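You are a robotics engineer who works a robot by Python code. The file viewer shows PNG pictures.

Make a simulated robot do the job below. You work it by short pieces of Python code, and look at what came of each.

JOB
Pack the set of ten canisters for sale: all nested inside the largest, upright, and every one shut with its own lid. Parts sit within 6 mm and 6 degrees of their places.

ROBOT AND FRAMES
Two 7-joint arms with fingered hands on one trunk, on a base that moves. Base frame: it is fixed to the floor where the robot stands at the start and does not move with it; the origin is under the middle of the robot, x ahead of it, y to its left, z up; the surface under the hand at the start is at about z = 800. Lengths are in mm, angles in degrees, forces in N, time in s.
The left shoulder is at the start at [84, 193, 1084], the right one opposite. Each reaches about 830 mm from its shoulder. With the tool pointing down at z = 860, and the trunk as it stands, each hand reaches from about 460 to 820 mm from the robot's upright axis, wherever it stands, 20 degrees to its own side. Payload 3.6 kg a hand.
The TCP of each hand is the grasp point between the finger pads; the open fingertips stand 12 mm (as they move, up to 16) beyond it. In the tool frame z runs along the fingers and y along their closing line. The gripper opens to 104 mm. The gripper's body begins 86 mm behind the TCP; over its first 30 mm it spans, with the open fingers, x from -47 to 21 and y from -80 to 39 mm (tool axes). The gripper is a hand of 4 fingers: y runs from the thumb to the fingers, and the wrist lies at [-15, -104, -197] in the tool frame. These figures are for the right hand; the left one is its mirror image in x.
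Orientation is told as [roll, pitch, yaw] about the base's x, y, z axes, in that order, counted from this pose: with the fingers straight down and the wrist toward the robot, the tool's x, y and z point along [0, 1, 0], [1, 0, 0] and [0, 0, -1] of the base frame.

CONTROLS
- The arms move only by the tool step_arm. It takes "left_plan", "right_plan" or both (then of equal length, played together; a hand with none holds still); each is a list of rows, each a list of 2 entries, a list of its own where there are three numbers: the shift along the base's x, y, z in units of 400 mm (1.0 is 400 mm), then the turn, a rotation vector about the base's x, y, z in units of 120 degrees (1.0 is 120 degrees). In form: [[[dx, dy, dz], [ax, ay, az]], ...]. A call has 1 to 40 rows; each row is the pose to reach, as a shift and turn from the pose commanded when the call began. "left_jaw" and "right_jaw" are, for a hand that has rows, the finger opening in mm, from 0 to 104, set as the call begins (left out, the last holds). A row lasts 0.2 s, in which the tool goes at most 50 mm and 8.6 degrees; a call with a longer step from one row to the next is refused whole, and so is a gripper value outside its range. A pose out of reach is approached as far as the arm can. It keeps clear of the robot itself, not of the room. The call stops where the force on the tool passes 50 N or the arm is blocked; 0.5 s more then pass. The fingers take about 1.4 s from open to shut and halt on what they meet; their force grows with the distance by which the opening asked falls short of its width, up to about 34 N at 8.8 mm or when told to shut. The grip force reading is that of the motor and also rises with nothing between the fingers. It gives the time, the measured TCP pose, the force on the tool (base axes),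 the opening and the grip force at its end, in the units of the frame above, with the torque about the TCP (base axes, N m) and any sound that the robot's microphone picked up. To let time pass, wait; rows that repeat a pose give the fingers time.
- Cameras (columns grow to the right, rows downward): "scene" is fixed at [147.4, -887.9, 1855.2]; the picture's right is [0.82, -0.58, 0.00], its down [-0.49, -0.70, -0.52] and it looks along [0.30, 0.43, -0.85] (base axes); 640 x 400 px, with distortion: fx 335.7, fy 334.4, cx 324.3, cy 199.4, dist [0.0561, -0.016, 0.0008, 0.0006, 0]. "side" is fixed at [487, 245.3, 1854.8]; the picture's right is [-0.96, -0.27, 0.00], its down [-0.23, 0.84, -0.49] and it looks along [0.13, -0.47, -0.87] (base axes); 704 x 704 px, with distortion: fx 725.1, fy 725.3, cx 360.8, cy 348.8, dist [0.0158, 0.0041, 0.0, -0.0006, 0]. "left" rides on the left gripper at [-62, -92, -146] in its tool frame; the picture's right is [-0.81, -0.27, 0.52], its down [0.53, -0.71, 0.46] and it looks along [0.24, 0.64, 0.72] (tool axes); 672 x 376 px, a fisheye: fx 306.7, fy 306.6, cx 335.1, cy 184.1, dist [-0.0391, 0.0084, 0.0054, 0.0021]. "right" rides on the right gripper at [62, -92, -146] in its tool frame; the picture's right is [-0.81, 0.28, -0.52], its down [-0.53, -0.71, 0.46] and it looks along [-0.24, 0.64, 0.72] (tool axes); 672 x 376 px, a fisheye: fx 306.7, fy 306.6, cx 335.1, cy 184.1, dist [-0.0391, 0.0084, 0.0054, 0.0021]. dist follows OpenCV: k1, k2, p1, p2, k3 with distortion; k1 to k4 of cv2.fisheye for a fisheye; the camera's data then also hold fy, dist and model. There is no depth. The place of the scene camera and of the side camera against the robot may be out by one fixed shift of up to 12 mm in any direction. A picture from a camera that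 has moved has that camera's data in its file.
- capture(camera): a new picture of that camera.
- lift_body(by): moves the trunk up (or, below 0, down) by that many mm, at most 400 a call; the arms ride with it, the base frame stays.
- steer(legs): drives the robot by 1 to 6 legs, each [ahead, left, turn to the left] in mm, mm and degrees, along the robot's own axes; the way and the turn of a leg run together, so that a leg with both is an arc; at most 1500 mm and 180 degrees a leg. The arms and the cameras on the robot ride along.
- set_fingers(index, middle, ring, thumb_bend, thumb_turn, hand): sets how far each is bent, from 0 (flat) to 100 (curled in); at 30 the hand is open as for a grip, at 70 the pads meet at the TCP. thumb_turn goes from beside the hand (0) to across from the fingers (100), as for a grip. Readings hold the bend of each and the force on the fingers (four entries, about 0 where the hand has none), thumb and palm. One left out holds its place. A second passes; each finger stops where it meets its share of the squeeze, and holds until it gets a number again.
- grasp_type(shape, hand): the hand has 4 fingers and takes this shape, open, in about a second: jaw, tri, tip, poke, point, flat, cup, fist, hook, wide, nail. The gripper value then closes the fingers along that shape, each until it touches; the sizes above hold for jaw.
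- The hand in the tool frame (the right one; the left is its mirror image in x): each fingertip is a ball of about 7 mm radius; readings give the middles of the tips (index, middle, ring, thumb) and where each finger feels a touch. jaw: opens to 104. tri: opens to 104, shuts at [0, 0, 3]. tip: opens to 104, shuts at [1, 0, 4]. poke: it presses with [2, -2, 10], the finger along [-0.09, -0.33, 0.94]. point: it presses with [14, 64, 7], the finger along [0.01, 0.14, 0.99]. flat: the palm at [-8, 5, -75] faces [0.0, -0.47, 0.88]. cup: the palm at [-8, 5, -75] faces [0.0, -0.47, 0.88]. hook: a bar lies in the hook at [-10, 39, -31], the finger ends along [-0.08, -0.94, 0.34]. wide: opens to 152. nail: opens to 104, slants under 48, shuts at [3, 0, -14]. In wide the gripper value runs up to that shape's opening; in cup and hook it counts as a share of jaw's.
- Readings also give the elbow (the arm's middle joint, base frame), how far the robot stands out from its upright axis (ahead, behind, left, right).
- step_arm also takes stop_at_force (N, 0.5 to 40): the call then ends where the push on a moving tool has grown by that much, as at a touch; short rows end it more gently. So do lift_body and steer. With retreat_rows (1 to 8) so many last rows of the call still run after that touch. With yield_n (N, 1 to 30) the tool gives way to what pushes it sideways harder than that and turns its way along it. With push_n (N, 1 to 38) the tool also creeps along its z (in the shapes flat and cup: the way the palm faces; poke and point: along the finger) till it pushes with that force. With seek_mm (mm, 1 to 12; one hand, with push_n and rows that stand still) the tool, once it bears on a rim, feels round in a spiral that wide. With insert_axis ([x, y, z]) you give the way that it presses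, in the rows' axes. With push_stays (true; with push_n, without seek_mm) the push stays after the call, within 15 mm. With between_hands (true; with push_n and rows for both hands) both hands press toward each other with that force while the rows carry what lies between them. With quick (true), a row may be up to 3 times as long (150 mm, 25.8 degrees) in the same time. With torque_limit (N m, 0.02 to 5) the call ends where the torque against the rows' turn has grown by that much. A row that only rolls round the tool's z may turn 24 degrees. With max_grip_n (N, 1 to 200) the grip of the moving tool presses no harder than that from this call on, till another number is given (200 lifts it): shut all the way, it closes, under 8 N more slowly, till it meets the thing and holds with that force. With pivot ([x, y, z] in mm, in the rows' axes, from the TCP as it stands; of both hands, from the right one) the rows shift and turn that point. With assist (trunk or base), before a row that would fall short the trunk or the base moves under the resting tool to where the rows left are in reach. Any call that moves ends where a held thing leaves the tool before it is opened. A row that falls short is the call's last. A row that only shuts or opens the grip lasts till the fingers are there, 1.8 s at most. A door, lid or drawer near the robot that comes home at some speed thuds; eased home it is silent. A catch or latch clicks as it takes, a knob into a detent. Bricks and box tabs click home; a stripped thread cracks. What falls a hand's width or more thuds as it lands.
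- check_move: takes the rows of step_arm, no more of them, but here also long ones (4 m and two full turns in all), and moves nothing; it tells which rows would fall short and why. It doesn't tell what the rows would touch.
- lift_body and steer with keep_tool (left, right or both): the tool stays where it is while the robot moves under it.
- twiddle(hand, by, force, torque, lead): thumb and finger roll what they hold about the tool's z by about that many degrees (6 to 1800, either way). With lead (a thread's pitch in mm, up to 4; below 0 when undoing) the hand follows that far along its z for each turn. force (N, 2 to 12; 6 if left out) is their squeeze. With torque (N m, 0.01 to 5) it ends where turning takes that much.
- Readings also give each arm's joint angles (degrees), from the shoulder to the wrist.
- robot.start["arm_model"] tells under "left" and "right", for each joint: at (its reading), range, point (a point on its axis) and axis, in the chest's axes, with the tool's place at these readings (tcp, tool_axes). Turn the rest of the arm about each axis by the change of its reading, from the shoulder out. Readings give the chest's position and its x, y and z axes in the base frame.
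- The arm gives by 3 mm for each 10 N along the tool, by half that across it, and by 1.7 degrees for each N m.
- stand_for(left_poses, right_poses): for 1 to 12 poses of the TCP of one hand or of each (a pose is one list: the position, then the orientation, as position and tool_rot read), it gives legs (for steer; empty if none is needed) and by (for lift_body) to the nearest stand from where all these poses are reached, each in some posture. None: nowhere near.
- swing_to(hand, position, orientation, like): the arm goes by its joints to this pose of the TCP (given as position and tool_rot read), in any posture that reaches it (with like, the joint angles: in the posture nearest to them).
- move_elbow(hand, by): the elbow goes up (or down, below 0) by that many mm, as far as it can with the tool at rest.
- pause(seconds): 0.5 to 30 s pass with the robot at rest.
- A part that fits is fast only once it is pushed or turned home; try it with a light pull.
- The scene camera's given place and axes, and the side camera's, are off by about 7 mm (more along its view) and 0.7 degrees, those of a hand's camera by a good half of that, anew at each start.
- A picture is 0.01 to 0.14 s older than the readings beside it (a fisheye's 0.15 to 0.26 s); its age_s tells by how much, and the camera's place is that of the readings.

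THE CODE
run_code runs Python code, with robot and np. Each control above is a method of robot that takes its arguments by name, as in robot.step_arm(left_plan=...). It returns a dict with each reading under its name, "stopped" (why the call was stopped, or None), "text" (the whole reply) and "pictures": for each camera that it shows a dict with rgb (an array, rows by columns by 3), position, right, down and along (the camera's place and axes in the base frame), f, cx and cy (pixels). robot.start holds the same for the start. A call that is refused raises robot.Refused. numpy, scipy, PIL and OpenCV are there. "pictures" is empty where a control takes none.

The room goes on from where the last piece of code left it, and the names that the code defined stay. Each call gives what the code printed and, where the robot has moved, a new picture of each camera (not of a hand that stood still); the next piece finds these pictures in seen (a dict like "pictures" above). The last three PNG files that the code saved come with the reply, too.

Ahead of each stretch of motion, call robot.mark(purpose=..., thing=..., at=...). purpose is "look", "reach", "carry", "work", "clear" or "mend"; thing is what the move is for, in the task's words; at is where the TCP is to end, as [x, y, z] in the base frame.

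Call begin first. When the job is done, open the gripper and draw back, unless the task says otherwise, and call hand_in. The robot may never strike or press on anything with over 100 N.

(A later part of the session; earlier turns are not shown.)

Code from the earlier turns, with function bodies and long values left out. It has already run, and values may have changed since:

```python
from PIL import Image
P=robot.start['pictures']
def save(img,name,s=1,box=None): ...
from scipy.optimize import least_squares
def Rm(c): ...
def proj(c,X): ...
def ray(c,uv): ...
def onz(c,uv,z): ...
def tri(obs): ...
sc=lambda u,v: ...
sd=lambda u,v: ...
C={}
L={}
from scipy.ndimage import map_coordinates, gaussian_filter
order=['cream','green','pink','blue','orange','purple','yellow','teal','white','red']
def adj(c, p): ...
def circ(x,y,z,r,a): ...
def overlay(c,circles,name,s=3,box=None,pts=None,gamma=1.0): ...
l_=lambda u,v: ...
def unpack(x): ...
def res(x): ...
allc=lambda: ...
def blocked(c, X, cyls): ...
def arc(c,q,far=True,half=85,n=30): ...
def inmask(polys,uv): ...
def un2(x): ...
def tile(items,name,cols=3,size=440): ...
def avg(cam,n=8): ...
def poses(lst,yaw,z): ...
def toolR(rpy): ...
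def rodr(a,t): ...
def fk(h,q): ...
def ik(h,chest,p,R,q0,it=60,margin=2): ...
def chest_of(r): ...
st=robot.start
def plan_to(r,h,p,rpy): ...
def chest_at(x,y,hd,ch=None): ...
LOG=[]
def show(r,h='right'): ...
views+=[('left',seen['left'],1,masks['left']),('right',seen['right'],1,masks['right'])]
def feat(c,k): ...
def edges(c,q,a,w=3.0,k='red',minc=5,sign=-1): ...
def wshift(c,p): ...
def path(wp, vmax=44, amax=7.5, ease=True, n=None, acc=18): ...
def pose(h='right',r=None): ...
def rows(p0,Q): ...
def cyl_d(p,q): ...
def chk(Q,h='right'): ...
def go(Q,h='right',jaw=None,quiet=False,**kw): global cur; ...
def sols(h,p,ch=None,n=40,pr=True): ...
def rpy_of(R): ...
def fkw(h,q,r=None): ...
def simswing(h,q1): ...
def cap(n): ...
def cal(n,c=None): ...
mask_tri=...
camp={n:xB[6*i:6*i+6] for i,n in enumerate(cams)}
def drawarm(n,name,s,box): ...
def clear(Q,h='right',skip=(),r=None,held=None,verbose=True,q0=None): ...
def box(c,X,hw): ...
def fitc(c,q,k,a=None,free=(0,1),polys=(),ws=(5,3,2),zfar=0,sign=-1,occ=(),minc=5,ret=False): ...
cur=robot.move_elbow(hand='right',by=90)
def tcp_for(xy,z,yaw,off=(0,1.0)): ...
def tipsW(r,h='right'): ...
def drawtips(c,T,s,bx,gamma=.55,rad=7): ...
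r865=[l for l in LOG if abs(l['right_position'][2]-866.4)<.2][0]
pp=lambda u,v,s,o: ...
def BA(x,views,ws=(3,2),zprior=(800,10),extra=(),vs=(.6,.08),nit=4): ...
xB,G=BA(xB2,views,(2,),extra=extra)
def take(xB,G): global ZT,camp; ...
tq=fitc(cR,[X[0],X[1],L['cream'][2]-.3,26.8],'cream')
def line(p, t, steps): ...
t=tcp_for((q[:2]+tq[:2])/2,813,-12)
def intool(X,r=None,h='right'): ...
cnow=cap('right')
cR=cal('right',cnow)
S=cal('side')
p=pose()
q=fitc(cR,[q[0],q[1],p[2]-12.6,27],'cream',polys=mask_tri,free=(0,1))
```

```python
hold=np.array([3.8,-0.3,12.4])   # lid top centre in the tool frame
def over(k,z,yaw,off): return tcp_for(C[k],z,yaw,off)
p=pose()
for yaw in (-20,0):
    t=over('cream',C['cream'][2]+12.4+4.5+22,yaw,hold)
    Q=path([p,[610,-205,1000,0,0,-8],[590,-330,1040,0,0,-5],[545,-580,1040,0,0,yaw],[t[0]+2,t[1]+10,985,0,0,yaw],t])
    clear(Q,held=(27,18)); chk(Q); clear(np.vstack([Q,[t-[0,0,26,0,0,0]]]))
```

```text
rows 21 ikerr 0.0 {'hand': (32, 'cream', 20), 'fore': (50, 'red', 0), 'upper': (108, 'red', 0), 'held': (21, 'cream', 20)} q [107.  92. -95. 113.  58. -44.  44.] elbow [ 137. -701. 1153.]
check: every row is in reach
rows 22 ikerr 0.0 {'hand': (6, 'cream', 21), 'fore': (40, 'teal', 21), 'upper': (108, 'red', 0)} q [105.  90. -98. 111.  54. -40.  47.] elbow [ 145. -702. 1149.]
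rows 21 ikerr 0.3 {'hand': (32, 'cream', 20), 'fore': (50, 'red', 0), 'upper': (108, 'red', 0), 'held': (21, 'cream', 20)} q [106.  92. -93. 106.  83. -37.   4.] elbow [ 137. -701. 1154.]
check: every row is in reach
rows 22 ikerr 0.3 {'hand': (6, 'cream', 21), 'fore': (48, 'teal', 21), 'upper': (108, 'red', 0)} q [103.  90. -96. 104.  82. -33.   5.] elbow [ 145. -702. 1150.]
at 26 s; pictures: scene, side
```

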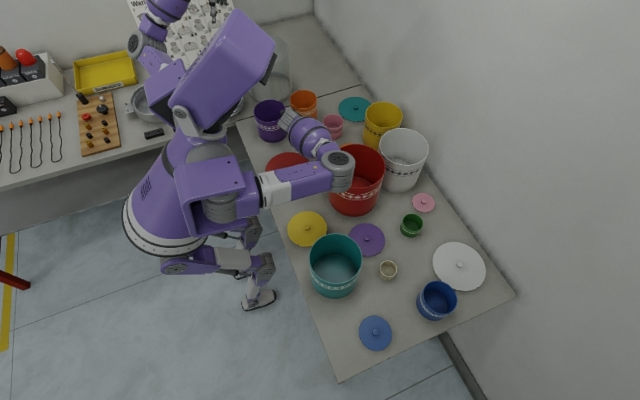

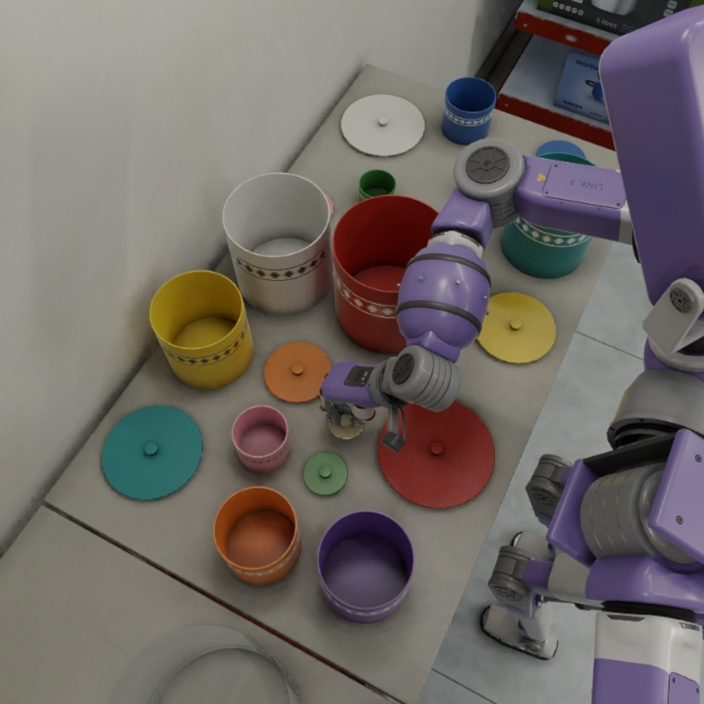

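```python
yaw=-12
t=over('cream',C['cream'][2]+12.4+4.5+32,yaw,hold)
Q=path([pose(),[610,-205,1005,0,0,-8],[590,-330,1045,0,0,-5],[545,-580,1045,0,0,yaw],[t[0]+2,t[1]+10,990,0,0,yaw],t],acc=14)
go(Q)
cnow=cap('right');cR=cal('right',cnow); S=cal('side'); p=pose()
lidq=np.r_[p[:3]+toolR(p[3:])@hold,26.8]
Image.fromarray(np.hstack([overlay(cR,[lidq,C['cream'],[*C['cream'][:2],ZT,26.4,(255,255,0)]],None,5,(250,170,400,330),gamma=.6),overlay(S,[lidq,C['cream']],None,10,(440,135,515,215),gamma=.6)])).save('k.png')
```

```text
t 31.0 stop None | pos [518.6, -704.1, 887.6] rot [0.2, -0.1, -11.7] F [0.0, 0.3, 0.2] T [0.01, 0.0, 0.02] w 8.2 g 9.8
   tips [[8.9, 12.7, 2.8], [-9.3, 3.9, 2.6], [-24.2, -3.8, -65.0], [0.6, -14.9, 2.3]] ff [8.3, 2.0, 0.0, 0.0, 7.8, 0.1] bend [65.0, 71.0, 100.0, 65.0, 100.0]
   q [101.4, 93.2, -87.3, 111.1, 69.1, -41.3, 27.2] elbow [135.1, -696.7, 1154.5] base [158.1, -189.7, -11.7] chest [207.5, -198.2, 1167.0]
   >> right_touch: [[7.6, 9.0, 3.7], [-4.1, 2.8, 3.3], -, [1.8, -9.2, 3.5]]
at 31 s; pictures: scene, right, side, k.png
```

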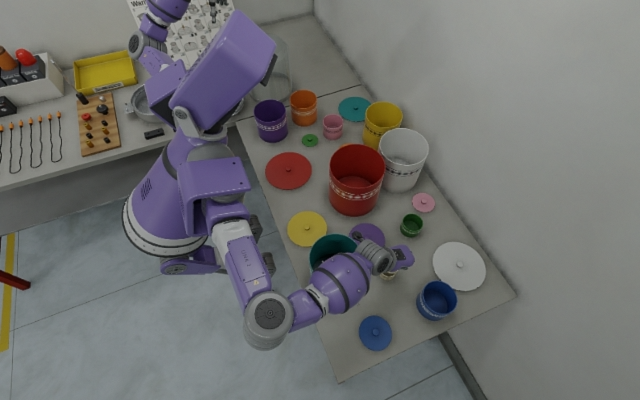

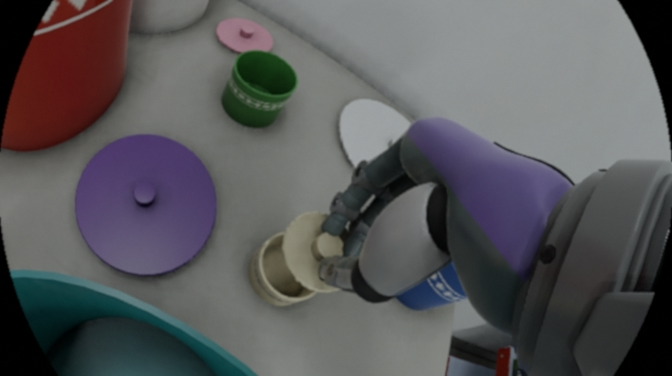

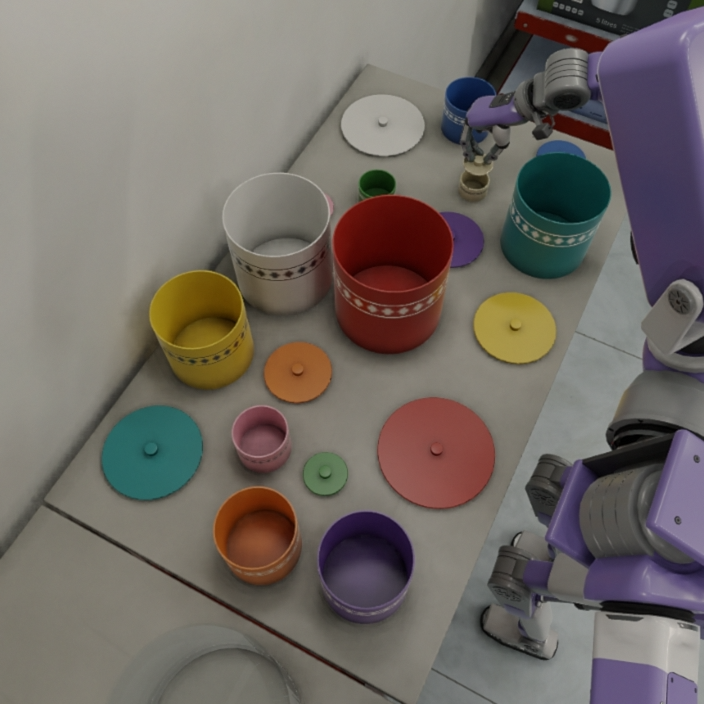

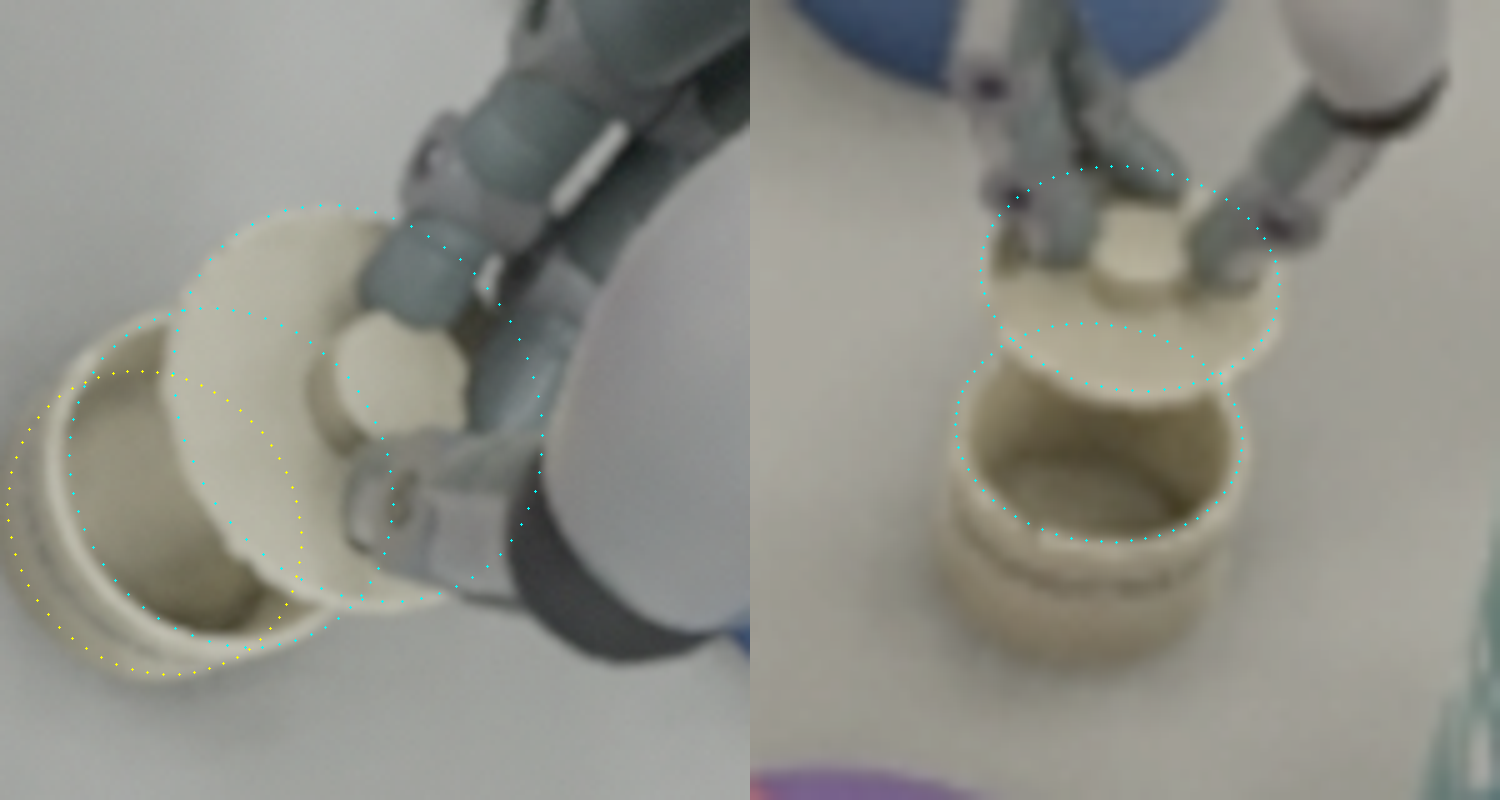

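```python
def ridge(c,q,a,w=3.0,k=None,minc=3):
    if '_fR' not in c: c['_fR']=gaussian_filter(c['rgb'].astype(float).mean(2),.5)
    img=c['_fR']
    uv=proj(c,circ(*q[:4],a)); t=proj(c,circ(*q[:4],a+1e-3))-uv; n=np.c_[t[:,1],-t[:,0]]; n/=np.linalg.norm(n,axis=1)[:,None]
    ce=proj(c,q[:3]); n*=np.sign(((uv-ce)*n).sum(1))[:,None]
    d=float(np.linalg.norm(np.array(q[:3])-c['position'])); hw=max(1.5,round(2.4*c['f']/d*4)/4); m=int(hw*4)
    s=np.arange(-w-hw-1,w+hw+1.01,.25); pts=uv[:,None,:]+s[None,:,None]*n[:,None,:]
    pr=map_coordinates(img,[pts[...,1],pts[...,0]],order=1,mode='nearest')
    g=np.minimum(pr[:,m:-m]-pr[:,:-2*m],pr[:,m:-m]-pr[:,2*m:]); sm=s[m:-m]
    gi=g*(np.abs(sm)<=w); j=gi.argmax(1); gm=gi.max(1)
    ww=np.clip(g-0.4*gm[:,None],0,None)*(np.abs(sm[None]-sm[j][:,None])<=2); off=(ww*sm).sum(1)/np.maximum(ww.sum(1),1e-9)
    H,W=img.shape
    ok=(gm>minc)&(np.abs(sm[j])<w-.1)&(uv[:,0]>5)&(uv[:,0]<W-6)&(uv[:,1]>5)&(uv[:,1]<H-6)
    if c['model']=='fisheye': ok&=np.hypot(uv[:,0]-c['cx'],uv[:,1]-c['cy'])<320
    return uv+off[:,None]*n,n,ok
def fitr(cs,q,free=(0,1),ws=(6,3,2),pr=True,ret=False):
    # cs: list of (camera, polys, angles or None)
    q=np.array(q[:4],float)
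    for w in ws:
        ob=[]
        for c,polys,a in cs:
            if a is None: a=np.linspace(0,2*np.pi,72,endpoint=False)
            d=np.linalg.norm(q[:3]-c['position']); uv,nn,ok=ridge(c,q,a,max(1.5,min(w,w*c['f']/d))); ok&=~inmask(polys,uv); ob.append((c,a[ok],uv[ok],nn[ok]))
        def f(p):
            q2=q.copy();q2[list(free)]=p; return np.concatenate([((proj(c,circ(*q2,a))-uv)*nn).sum(1) for c,a,uv,nn in ob])
        s=least_squares(f,q[list(free)],loss='cauchy',f_scale=.4); q[list(free)]=s.x
    if pr: print('  rim',np.round(q,2).tolist(),'n',[len(o[1]) for o in ob],'res %.2f'%np.median(np.abs(s.fun)))
    return (q,ob) if ret else q
def poly(c,q,grow=1.5): return [tuple(u) for u in proj(c,circ(q[0],q[1],q[2],q[3]+grow,np.linspace(0,6.283,40)))]
def vcam(i): v=views[i]; return wshift(adj(v[1],camp[v[0]]),xB[72+6*i:78+6*i])
mask_grip=[[(318,215),(355,150),(420,110),(672,150),(672,376),(505,340),(450,275),(385,312),(345,298),(314,288),(316,255),(335,245)]]
q0=np.array(C['cream'])-[0,0,0,1]; print(q0)
cs=[(cR,mask_grip+[poly(cR,lidq,3)],None)]
fitr(cs,q0,(0,1)); fitr(cs,q0,(0,1,3))
oth=[(vcam(i),views[i][3],None) for i in(0,1,4,5,6,7)]
fitr(oth,q0,(0,1,2,3))
q,ob=fitr(cs+oth,q0,(0,1,2,3),ret=True)
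for k in order[1:]:
    print(k,np.array(C[k]),end=''); fitr([(vcam(i),views[i][3],None) for i in range(len(views))],np.array(C[k])-[0,0,0,1],(0,1,2,3),ws=(2,2))
overlay(cR,[q,C['green'],L['purple'],L['pink'],L['white'],C['teal'],[*C['green'][:2],ZT,33.4,(255,255,0)],[*C['red'][:2],ZT,89.4,(255,255,0)]],'k.png',3.3,(0,0,430,376),gamma=.6,pts=ob[0][2]);
```

```text
[ 518.8 -699.7  835.8   25.4]
  rim [516.69, -696.62, 835.78, 25.42] n [40] res 0.38
  rim [517.42, -696.98, 835.78, 26.04] n [40] res 0.23
  rim [517.5, -698.47, 835.55, 26.41] n [70, 72, 34, 72, 72, 72] res 0.14
  rim [517.43, -698.24, 835.69, 26.49] n [35, 70, 72, 34, 72, 72, 72] res 0.16
green [ 685.4 -624.7  852.7   33.4]  rim [686.49, -627.76, 855.7, 38.56] n [12, 17, 0, 0, 15, 1, 10, 0, 0, 0, 0] res 0.16
pink [ 727.4 -106.9  869.7   40.4]  rim [727.14, -107.23, 869.23, 40.15] n [56, 72, 69, 55, 72, 51, 62, 54, 71, 72, 34] res 0.28
blue [ 563.4 -854.8  886.6   47.4]  rim [564.12, -852.24, 886.96, 47.36] n [1, 46, 0, 1, 0, 12, 8, 3, 0, 0, 0] res 0.14
orange [680.4  35.5 903.5  54.5]  rim [680.44, 35.21, 903.87, 54.5] n [17, 65, 18, 21, 1, 0, 0, 0, 35, 0, 0] res 0.14
purple [528.3  39.7 920.5  61.5]  rim [528.05, 39.37, 921.62, 61.97] n [10, 28, 21, 31, 0, 0, 0, 0, 25, 0, 0] res 0.35
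yellow [ 866.  -242.3  937.4   68.5]  rim [865.36, -242.73, 937.22, 68.14] n [46, 68, 29, 9, 9, 6, 23, 19, 16, 26, 0] res 0.25
teal [ 372.  -609.8  954.3   75.5]  rim [371.73, -609.12, 955.16, 76.18] n [38, 32, 0, 14, 0, 28, 0, 22, 0, 0, 0] res 0.26
white [ 799.  -420.4  971.3   82.5]  rim [797.13, -420.86, 970.5, 81.4] n [58, 72, 48, 28, 71, 38, 68, 52, 7, 12, 0] res 0.27
red [ 607.5 -403.3  988.2   89.5]  rim [607.23, -403.33, 988.32, 89.83] n [25, 44, 30, 22, 43, 23, 29, 21, 6, 0, 0] res 0.22
at 31 s; pictures: k.png
```

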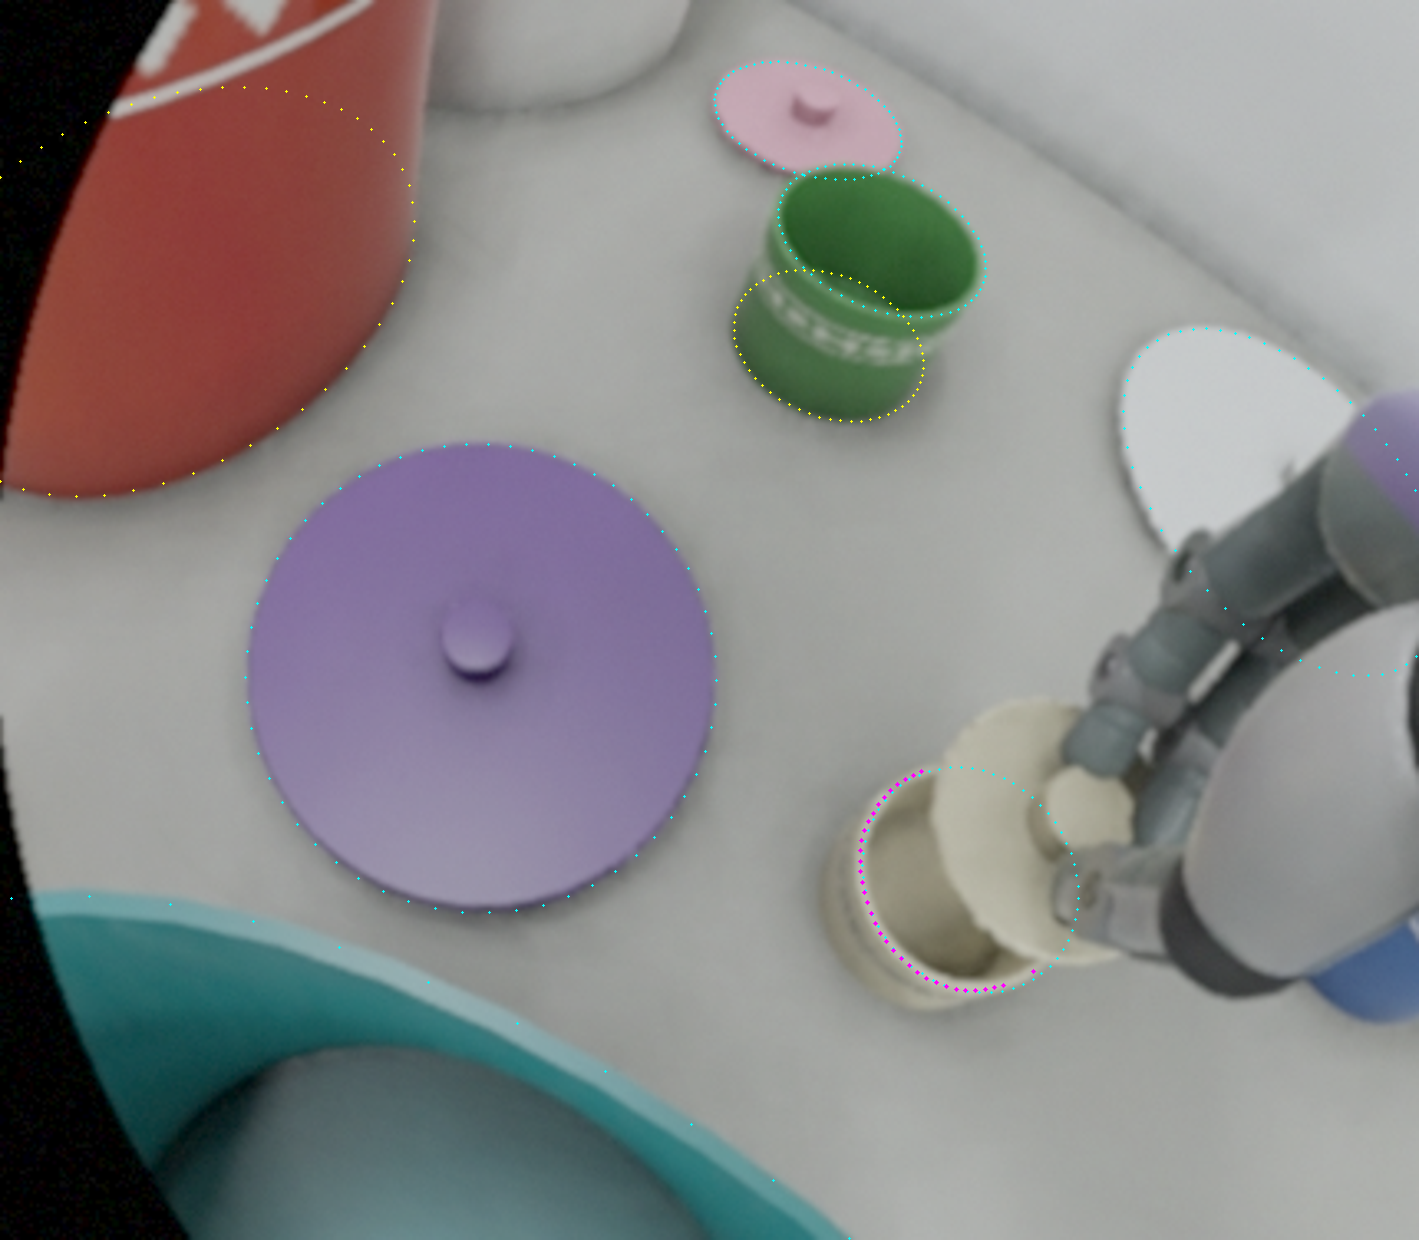

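```python
C['cream'][:2]=[517.4,-697.4]
im=(255*(cnow['rgb']/255.)**1.0).astype(np.uint8)
q,uv=fitc(cR,lidq,'cream',polys=mask_grip,free=(0,1,3),ws=(3,2),ret=True,minc=3); print(intool(q))
q=fitc(cR,np.r_[lidq[:3],27.2],'cream',polys=mask_grip,free=(0,1),ws=(3,2),minc=3); print(intool(q))
kq=[q[0],q[1],q[2]+8.5,9]
Image.fromarray(np.hstack([overlay(cR,[q,kq,[*q[:3],9,(255,0,0)]],None,8,(270,200,370,305),gamma=1,pts=uv),overlay(cR,[],None,8,(270,200,370,305),gamma=1.2)])).save('k.png')
```

```text
fit cream [518.09, -700.51, 875.21, 27.89] n 34 res 0.25
[ 3.4 -1.2 12.4]
  fit cream [517.85, -699.73, 875.21, 27.2] n 36 res 0.38
[ 4.1 -1.6 12.4]
at 31 s; pictures: k.png
```

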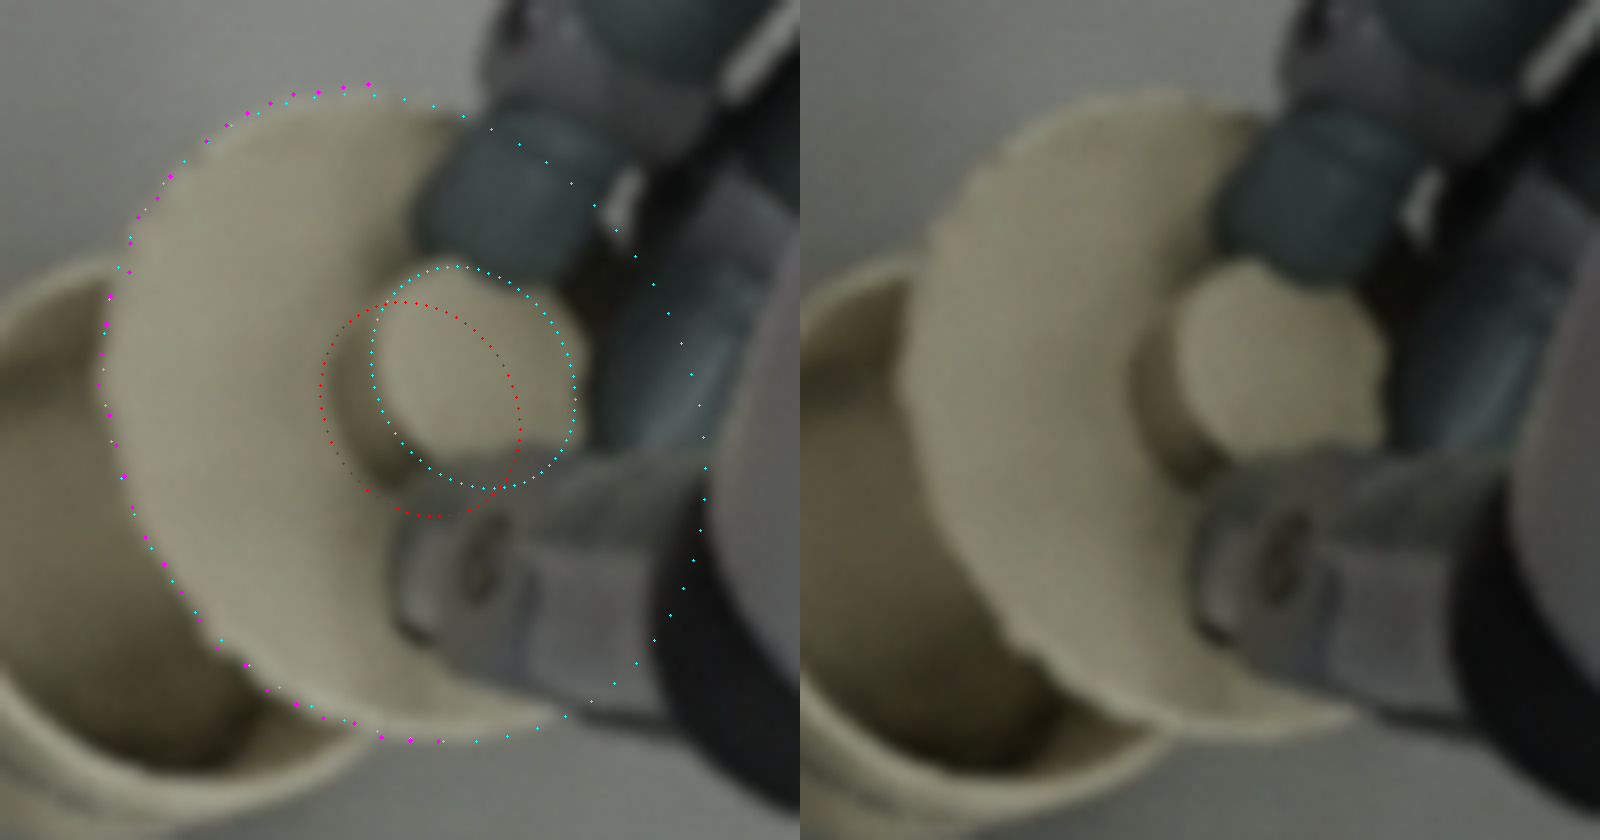

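```python
hold=np.array([3.1,-1.0,12.4])
t=over('cream',859,-12,hold); go(path([pose(),t],acc=8))
cnow=cap('right');cR=cal('right',cnow); S=cal('side'); p=pose()
lidq=np.r_[p[:3]+toolR(p[3:])@hold,27.4]; print(lidq)
rq=[*C['cream'][:3],26.3]
Image.fromarray(np.hstack([overlay(cR,[lidq,rq+[(255,0,0)],[*C['cream'][:2],ZT,27,(255,255,0)]],None,6,(250,195,375,325),gamma=.8),overlay(cR,[],None,6,(250,195,375,325),gamma=1)])).save('k.png')
overlay(S,[lidq,rq+[(255,0,0)]],'k2.png',12,(445,150,505,210),gamma=.8);
```

```text
t 32.3 stop None | pos [516.9, -698.9, 857.0] rot [0.1, -0.1, -11.7] F [-0.2, -0.5, -0.2] T [0.0, 0.02, 0.05] w 8.3 g 10.3
   tips [[8.9, 12.7, 2.8], [-9.3, 3.9, 2.6], [-24.2, -3.8, -65.0], [-0.6, -13.8, 3.2]] ff [8.0, 2.0, 0.0, 0.0, 7.1, 0.0] bend [65.0, 71.0, 100.0, 65.0, 100.0]
   q [98.4, 91.7, -89.4, 110.4, 64.0, -37.2, 31.5] elbow [138.2, -701.8, 1152.0] base [158.1, -189.7, -11.7] chest [207.6, -198.2, 1167.0]
   >> right_touch: [[7.5, 8.6, 3.6], [-4.7, 2.9, 4.3], -, [1.3, -9.5, 4.3]]
[ 516.6 -695.6  844.6   27.4]
at 32 s; pictures: scene, right, side, k.png, k2.png
```

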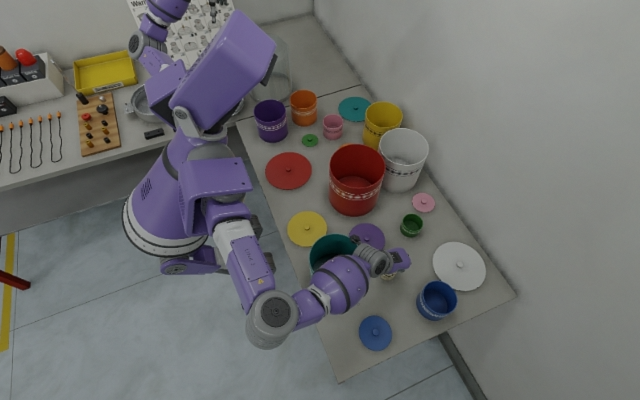

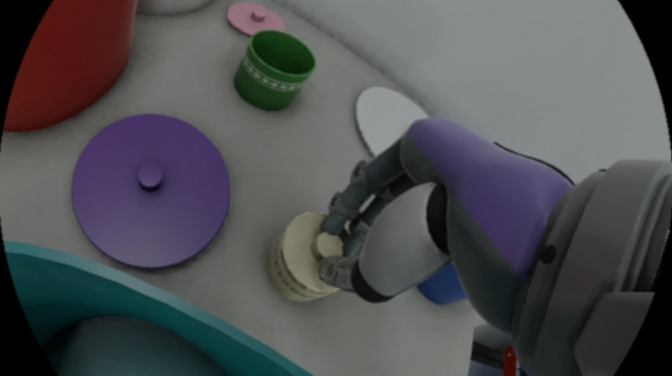

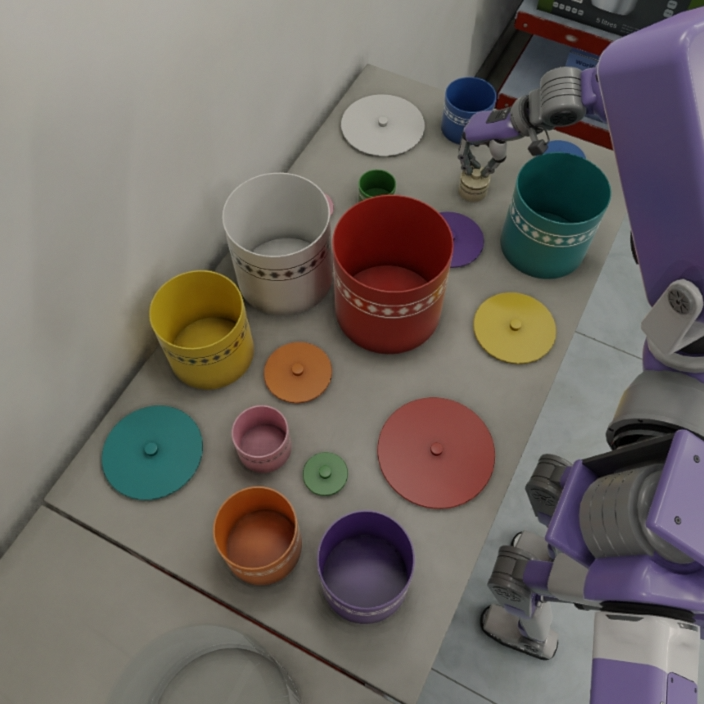

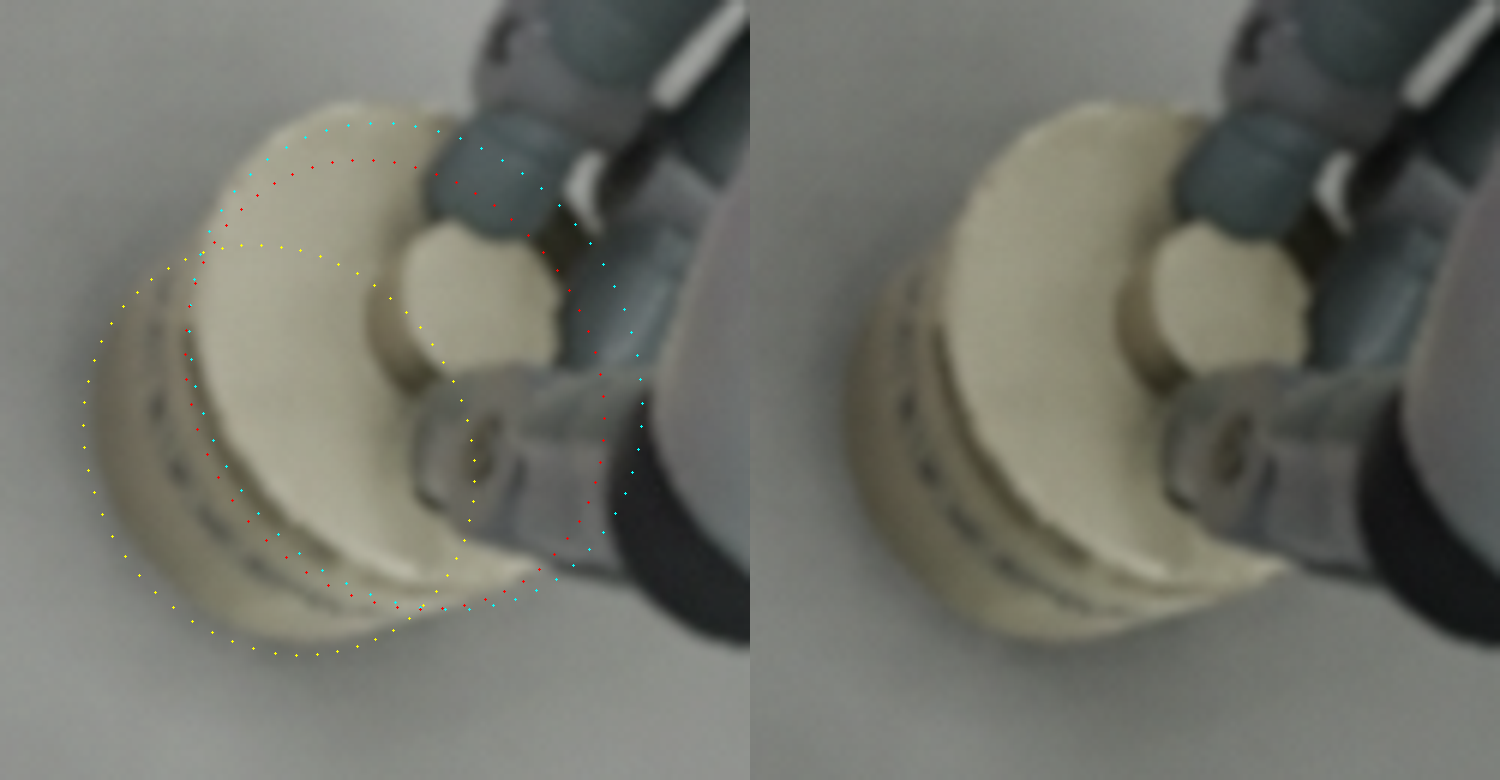

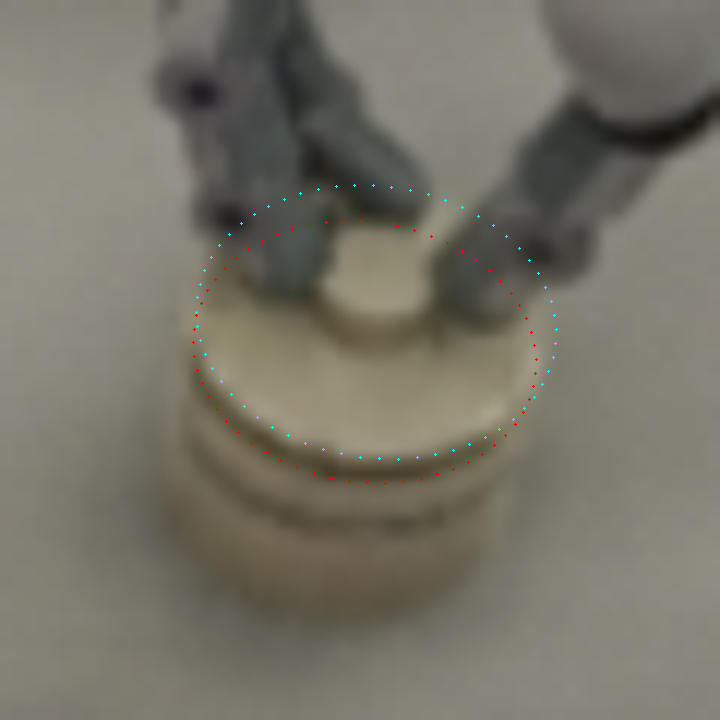

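```python
# camera in the tool frame, from resting readings
def camintool(c,r,h='right'):
    p=pose(h,r);R=toolR(p[3:]); return (c['position']-p[:3])@R, Rm(c)@R
for c_,r_ in[(P['right'],st),(views[-2][1],r865),(cnow,cur)]: a,b=camintool(c_,r_); print(np.round(a,2).tolist(),np.round(b,4).tolist())
CT={h:camintool(P[h],st,h) for h in('left','right')}
def toolpose(c,h='right'):
    a,b=CT[h]; R=Rm(c).T@b; return np.r_[c['position']-R@a,rpy_of(R)]
print(toolpose(cnow),pose())
for i in range(3): print(np.round(toolpose(cap('right')),2).tolist())
print(robot.capture(camera='right').keys())
```

```text
[63.4, -92.9, -146.2] [[-0.8102, 0.2761, -0.5171], [-0.5335, -0.7128, 0.4554], [-0.2428, 0.6448, 0.7248]]
[62.16, -93.42, -145.5] [[-0.8092, 0.2748, -0.5193], [-0.5337, -0.7133, 0.4542], [-0.2456, 0.6447, 0.7239]]
[62.02, -91.58, -146.95] [[-0.8108, 0.2748, -0.5168], [-0.5326, -0.7126, 0.4567], [-0.2428, 0.6455, 0.7241]]
[ 518.1 -700.5  857.8    0.1   -0.2  -11.7] [ 516.9 -698.9  857.     0.1   -0.1  -11.7]
[518.06, -700.52, 857.83, 0.14, -0.17, -11.75]
[518.06, -700.52, 857.83, 0.14, -0.17, -11.75]
[518.06, -700.52, 857.83, 0.14, -0.17, -11.75]
dict_keys(['stopped', 'text', 'taken', 'pictures'])
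at 32 s; pictures: none, as the robot has not moved
```

```python
MS=[camintool(c_,r_) for c_,r_ in[(P['right'],st),(views[-2][1],r865),(cnow,cur),(views[-1][1],[l for l in LOG if abs(l['right_position'][2]-820.0)<.05][0])]]
def mount():
    a=np.mean([m[0] for m in MS],0); u,s,vt=np.linalg.svd(np.mean([m[1] for m in MS],0)); return a,u@vt
MOUNT=mount(); print(MOUNT[0])
PICS=[]
def hcam(c=None,r=None):
    r=r or cur
    if c is None: c=cap('right'); PICS.append((c,{k:v for k,v in r.items() if k!='pictures'}))
    feat(c,'red');feat(c,'white'); p=pose('right',r);R=toolR(p[3:]); c=dict(c); c['position']=p[:3]+R@MOUNT[0]; c['right'],c['down'],c['along']=MOUNT[1]@R.T
    return adj(c,camp['right'])
cR=hcam(); p=pose()
q,uv=fitc(cR,np.r_[p[:3]+toolR(p[3:])@hold,27.6],'cream',polys=mask_grip,free=(0,1,3),ws=(3,2),ret=True,minc=3); print(intool(q))
for k in('purple','pink'): fitc(cR,L[k],k,polys=mask_grip,occ=[C['green']]); print(np.array(L[k]))
rq=fitr([(cR,mask_grip+[poly(cR,q,1.0)],None)],[*C['cream'][:3],26.3],ws=(3,2))
bq=fitc(cR,[*C['cream'][:2],ZT,27],'red',a=arc(cR,C['cream'],False,80),ws=(3,2),minc=1.5)
Image.fromarray(np.hstack([overlay(cR,[q,list(rq)+[(255,0,0)],list(bq)+[(255,255,0)]],None,6,(250,195,375,325),gamma=.8),overlay(cR,[],None,6,(250,195,375,325),gamma=1)])).save('k.png')
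```

```text
[  62.5  -92.2 -146.2]
  fit cream [518.5, -695.39, 844.6, 27.65] n 35 res 0.14
[ 3.7  0.8 12.4]
  fit purple [536.5, -571.79, 807.86, 61.87] n 72 res 0.15
[ 535.6 -572.3  807.9   61.9]
  fit pink [797.79, -573.46, 807.86, 40.84] n 35 res 0.16
[ 796.7 -574.1  807.9   40.8]
  rim [516.78, -695.18, 835.78, 26.3] n [20] res 0.21
  fit red [518.54, -697.46, 803.55, 27.0] n 30 res 0.20
at 32 s; pictures: k.png
```

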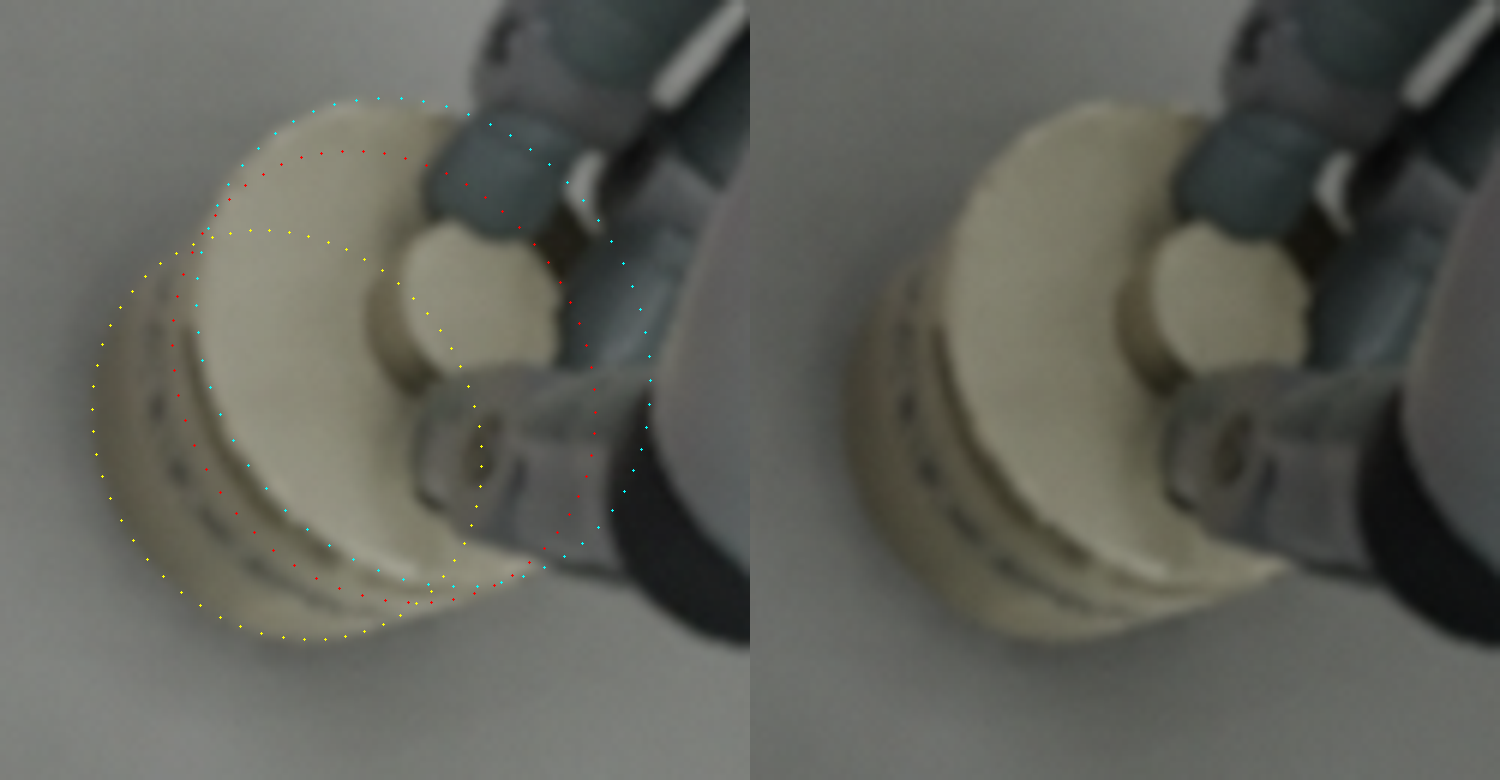

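```python
p=pose(); t=p+[-0.4,-1.3,-12,0,0,0]
Q=line(p,t,[.5,.7]+[1]*11); k=np.clip(np.arange(1,len(Q)+1)/2,0,1); Q[:,0]=p[0]-.4*k;Q[:,1]=p[1]-1.3*k
go(Q,stop_at_force=3)
cR=hcam(); S=cal('side'); p=pose()
q=fitc(cR,np.r_[p[:3]+toolR(p[3:])@hold,27.6],'cream',polys=mask_grip,free=(0,1,3),ws=(3,2),minc=3); print(intool(q))
bq=fitc(cR,[*C['cream'][:2],ZT,27.3],'red',a=arc(cR,C['cream'],False,80),ws=(3,2),minc=1.5)
fitc(cR,L['purple'],'purple')
Image.fromarray(np.hstack([overlay(cR,[],None,6,(250,195,375,325),gamma=.8),overlay(S,[],None,13,(445,150,505,210),gamma=.8)])).save('k.png')
```

```text
t 34.8 stop stopped in row 10 (right hand): the force on the tool changed by as much as was asked; the commanded pose now lies on the row's line, as far along as the tool got | pos [514.9, -701.7, 851.2] rot [0.1, -0.1, -11.7] F [0.7, 0.3, 2.3] T [-0.02, 0.0, -0.02] w 7.1 g 14.0
   tips [[9.3, 12.0, 3.7], [-9.3, 3.9, 2.6], [-24.2, -3.8, -65.0], [-1.0, -14.9, 2.6]] ff [10.5, 2.5, 0.0, 0.1, 11.4, 0.0] bend [66.0, 71.0, 100.0, 65.0, 100.0]
   q [97.5, 91.5, -89.7, 109.4, 63.8, -35.8, 31.3] elbow [141.6, -705.2, 1153.2] base [158.1, -189.7, -11.7] chest [207.4, -198.1, 1167.0]
   >> right_touch: [[7.5, 9.0, 4.5], [-3.4, 1.5, 3.6], -, [1.4, -9.4, 3.6]]
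  fit cream [516.26, -698.42, 838.8, 27.51] n 36 res 0.16
[ 3.5  0.6 12.4]
  fit red [516.15, -698.19, 803.55, 27.3] n 30 res 0.20
  fit purple [535.12, -570.94, 807.86, 61.87] n 71 res 0.40
at 35 s; pictures: scene, right, side, k.png
```

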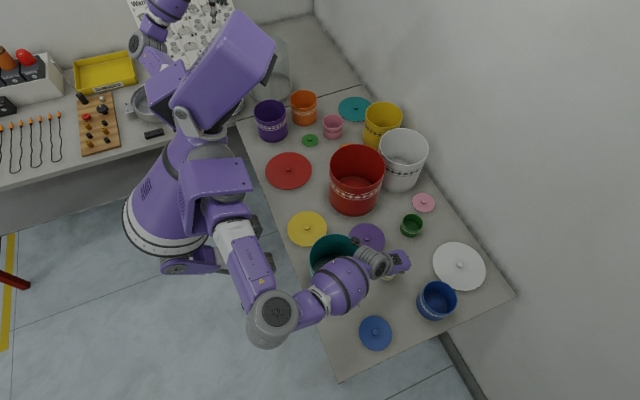

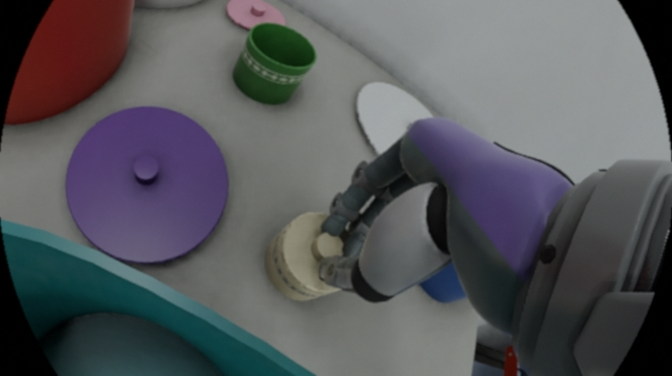

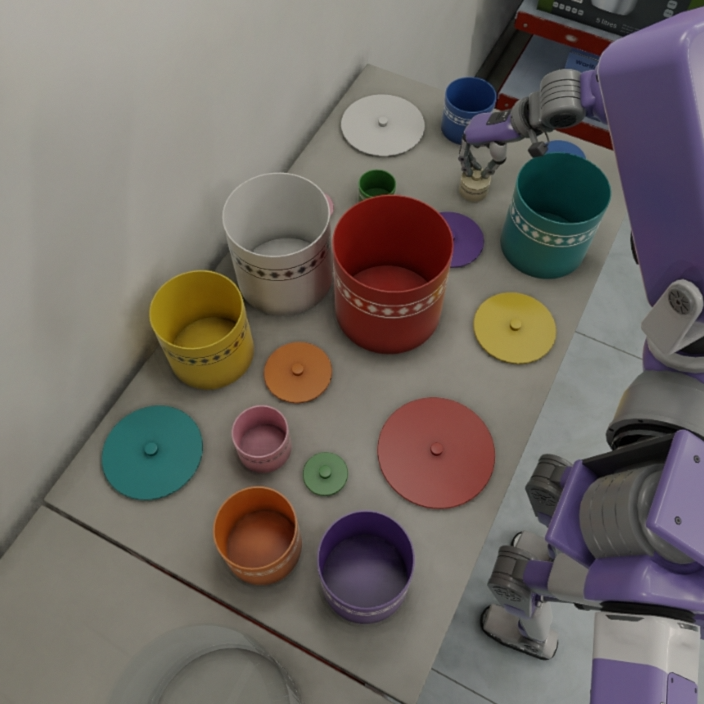

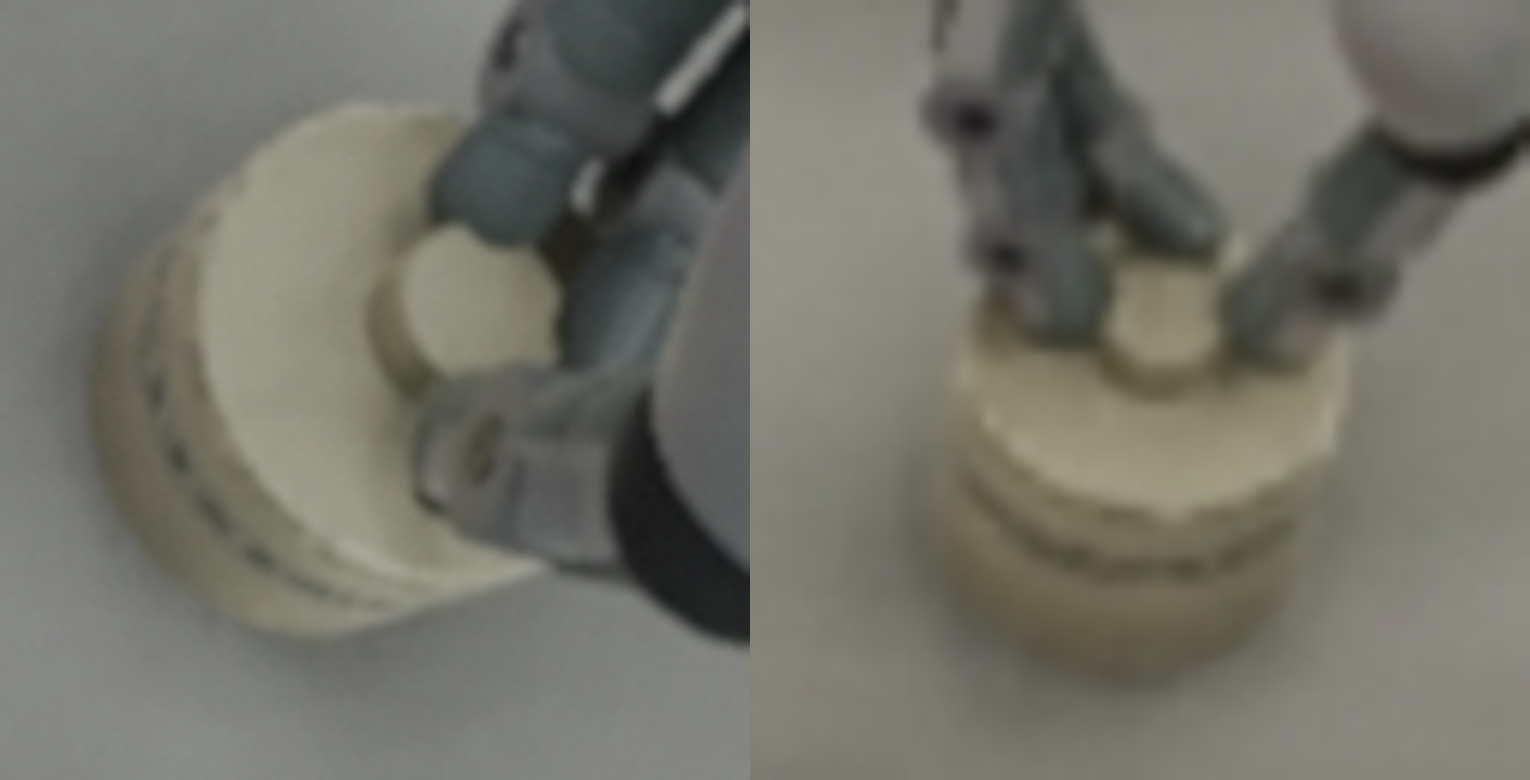

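```python
robot.mark(purpose='work',thing='press the cream lid home',at=[515,-701,848])
before=cR
p=pose(); go([p]*4,push_n=15)
print([l for l in cur['text'].split('\n') if not l.startswith('left')])
cR=hcam(); S=cal('side'); p=pose()
Image.fromarray(np.hstack([overlay(before,[],None,6,(250,195,375,325),gamma=.8),overlay(cR,[],None,6,(250,195,375,325),gamma=.8)])).save('k.png')
```

```text
t 35.8 stop None | pos [517.5, -700.4, 849.5] rot [0.0, -0.4, -11.6] F [0.0, -1.1, 13.8] T [0.06, 0.11, 0.09] w 7.1 g 14.4
   tips [[8.7, 12.0, 4.0], [-9.0, 3.5, 2.4], [-24.2, -3.8, -65.0], [-1.0, -14.9, 2.6]] ff [15.5, 6.3, 0.0, 0.1, 19.8, 0.0] bend [66.0, 71.0, 100.0, 65.0, 100.0]
   q [97.0, 91.2, -89.8, 109.2, 63.1, -35.1, 31.8] elbow [139.9, -700.3, 1149.9] base [158.1, -189.7, -11.7] chest [206.1, -197.6, 1167.2]
   >> left_mean force: [0.08, 0.08, 0.3]
   >> right_mean force: [-0.82, -0.53, 10.14]
   >> right_touch: [[7.4, 8.9, 5.1], [-4.2, 1.6, 3.3], -, [0.6, -11.7, 6.6]]
   >> heard: snap
['time: 35.8', 'right_position: [517.5, -700.4, 849.5]', 'right_tool_rot: [0.0, -0.4, -11.6]', 'right_force: [0.0, -1.1, 13.8]', 'right_mean force: [-0.82, -0.53, 10.14]', 'right_torque: [0.06, 0.11, 0.09]', 'right_width: 7.1', 'right_grasp_force: 14.4', 'right_shape: tri', 'right_bend: [66.0, 71.0, 100.0, 65.0, 100.0]', 'right_finger forces: [15.5, 6.3, 0.0, 0.1, 19.8, 0.0]', 'right_fingertips: [[8.7, 12.0, 4.0], [-9.0, 3.5, 2.4], [-24.2, -3.8, -65.0], [-1.0, -14.9, 2.6]]', 'right_touch: [[7.4, 8.9, 5.1], [-4.2, 1.6, 3.3], -, [0.6, -11.7, 6.6]]', 'right_joint angles: [97.0, 91.2, -89.8, 109.2, 63.1, -35.1, 31.8]', 'right_elbow: [139.9, -700.3, 1149.9]', "right joints allow a turn about the tool's z of: [150.0, 0.0]", 'trunk travel left (down, up): [-391.0, 145.0]', 'robot x, y, heading: [158.1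, -189.7, -11.7]', 'stands out: [507.0, 261.0, 712.0, 576.0]', 'chest position: [206.1, -197.6, 1167.2]', 'chest axes: [[0.8566, -0.181, -0.4832], [0.2064, 0.9785, -0.0006], [0.4729, -0.0992, 0.8755]]', 'heard: snap']
at 36 s; pictures: scene, side, k.png
```

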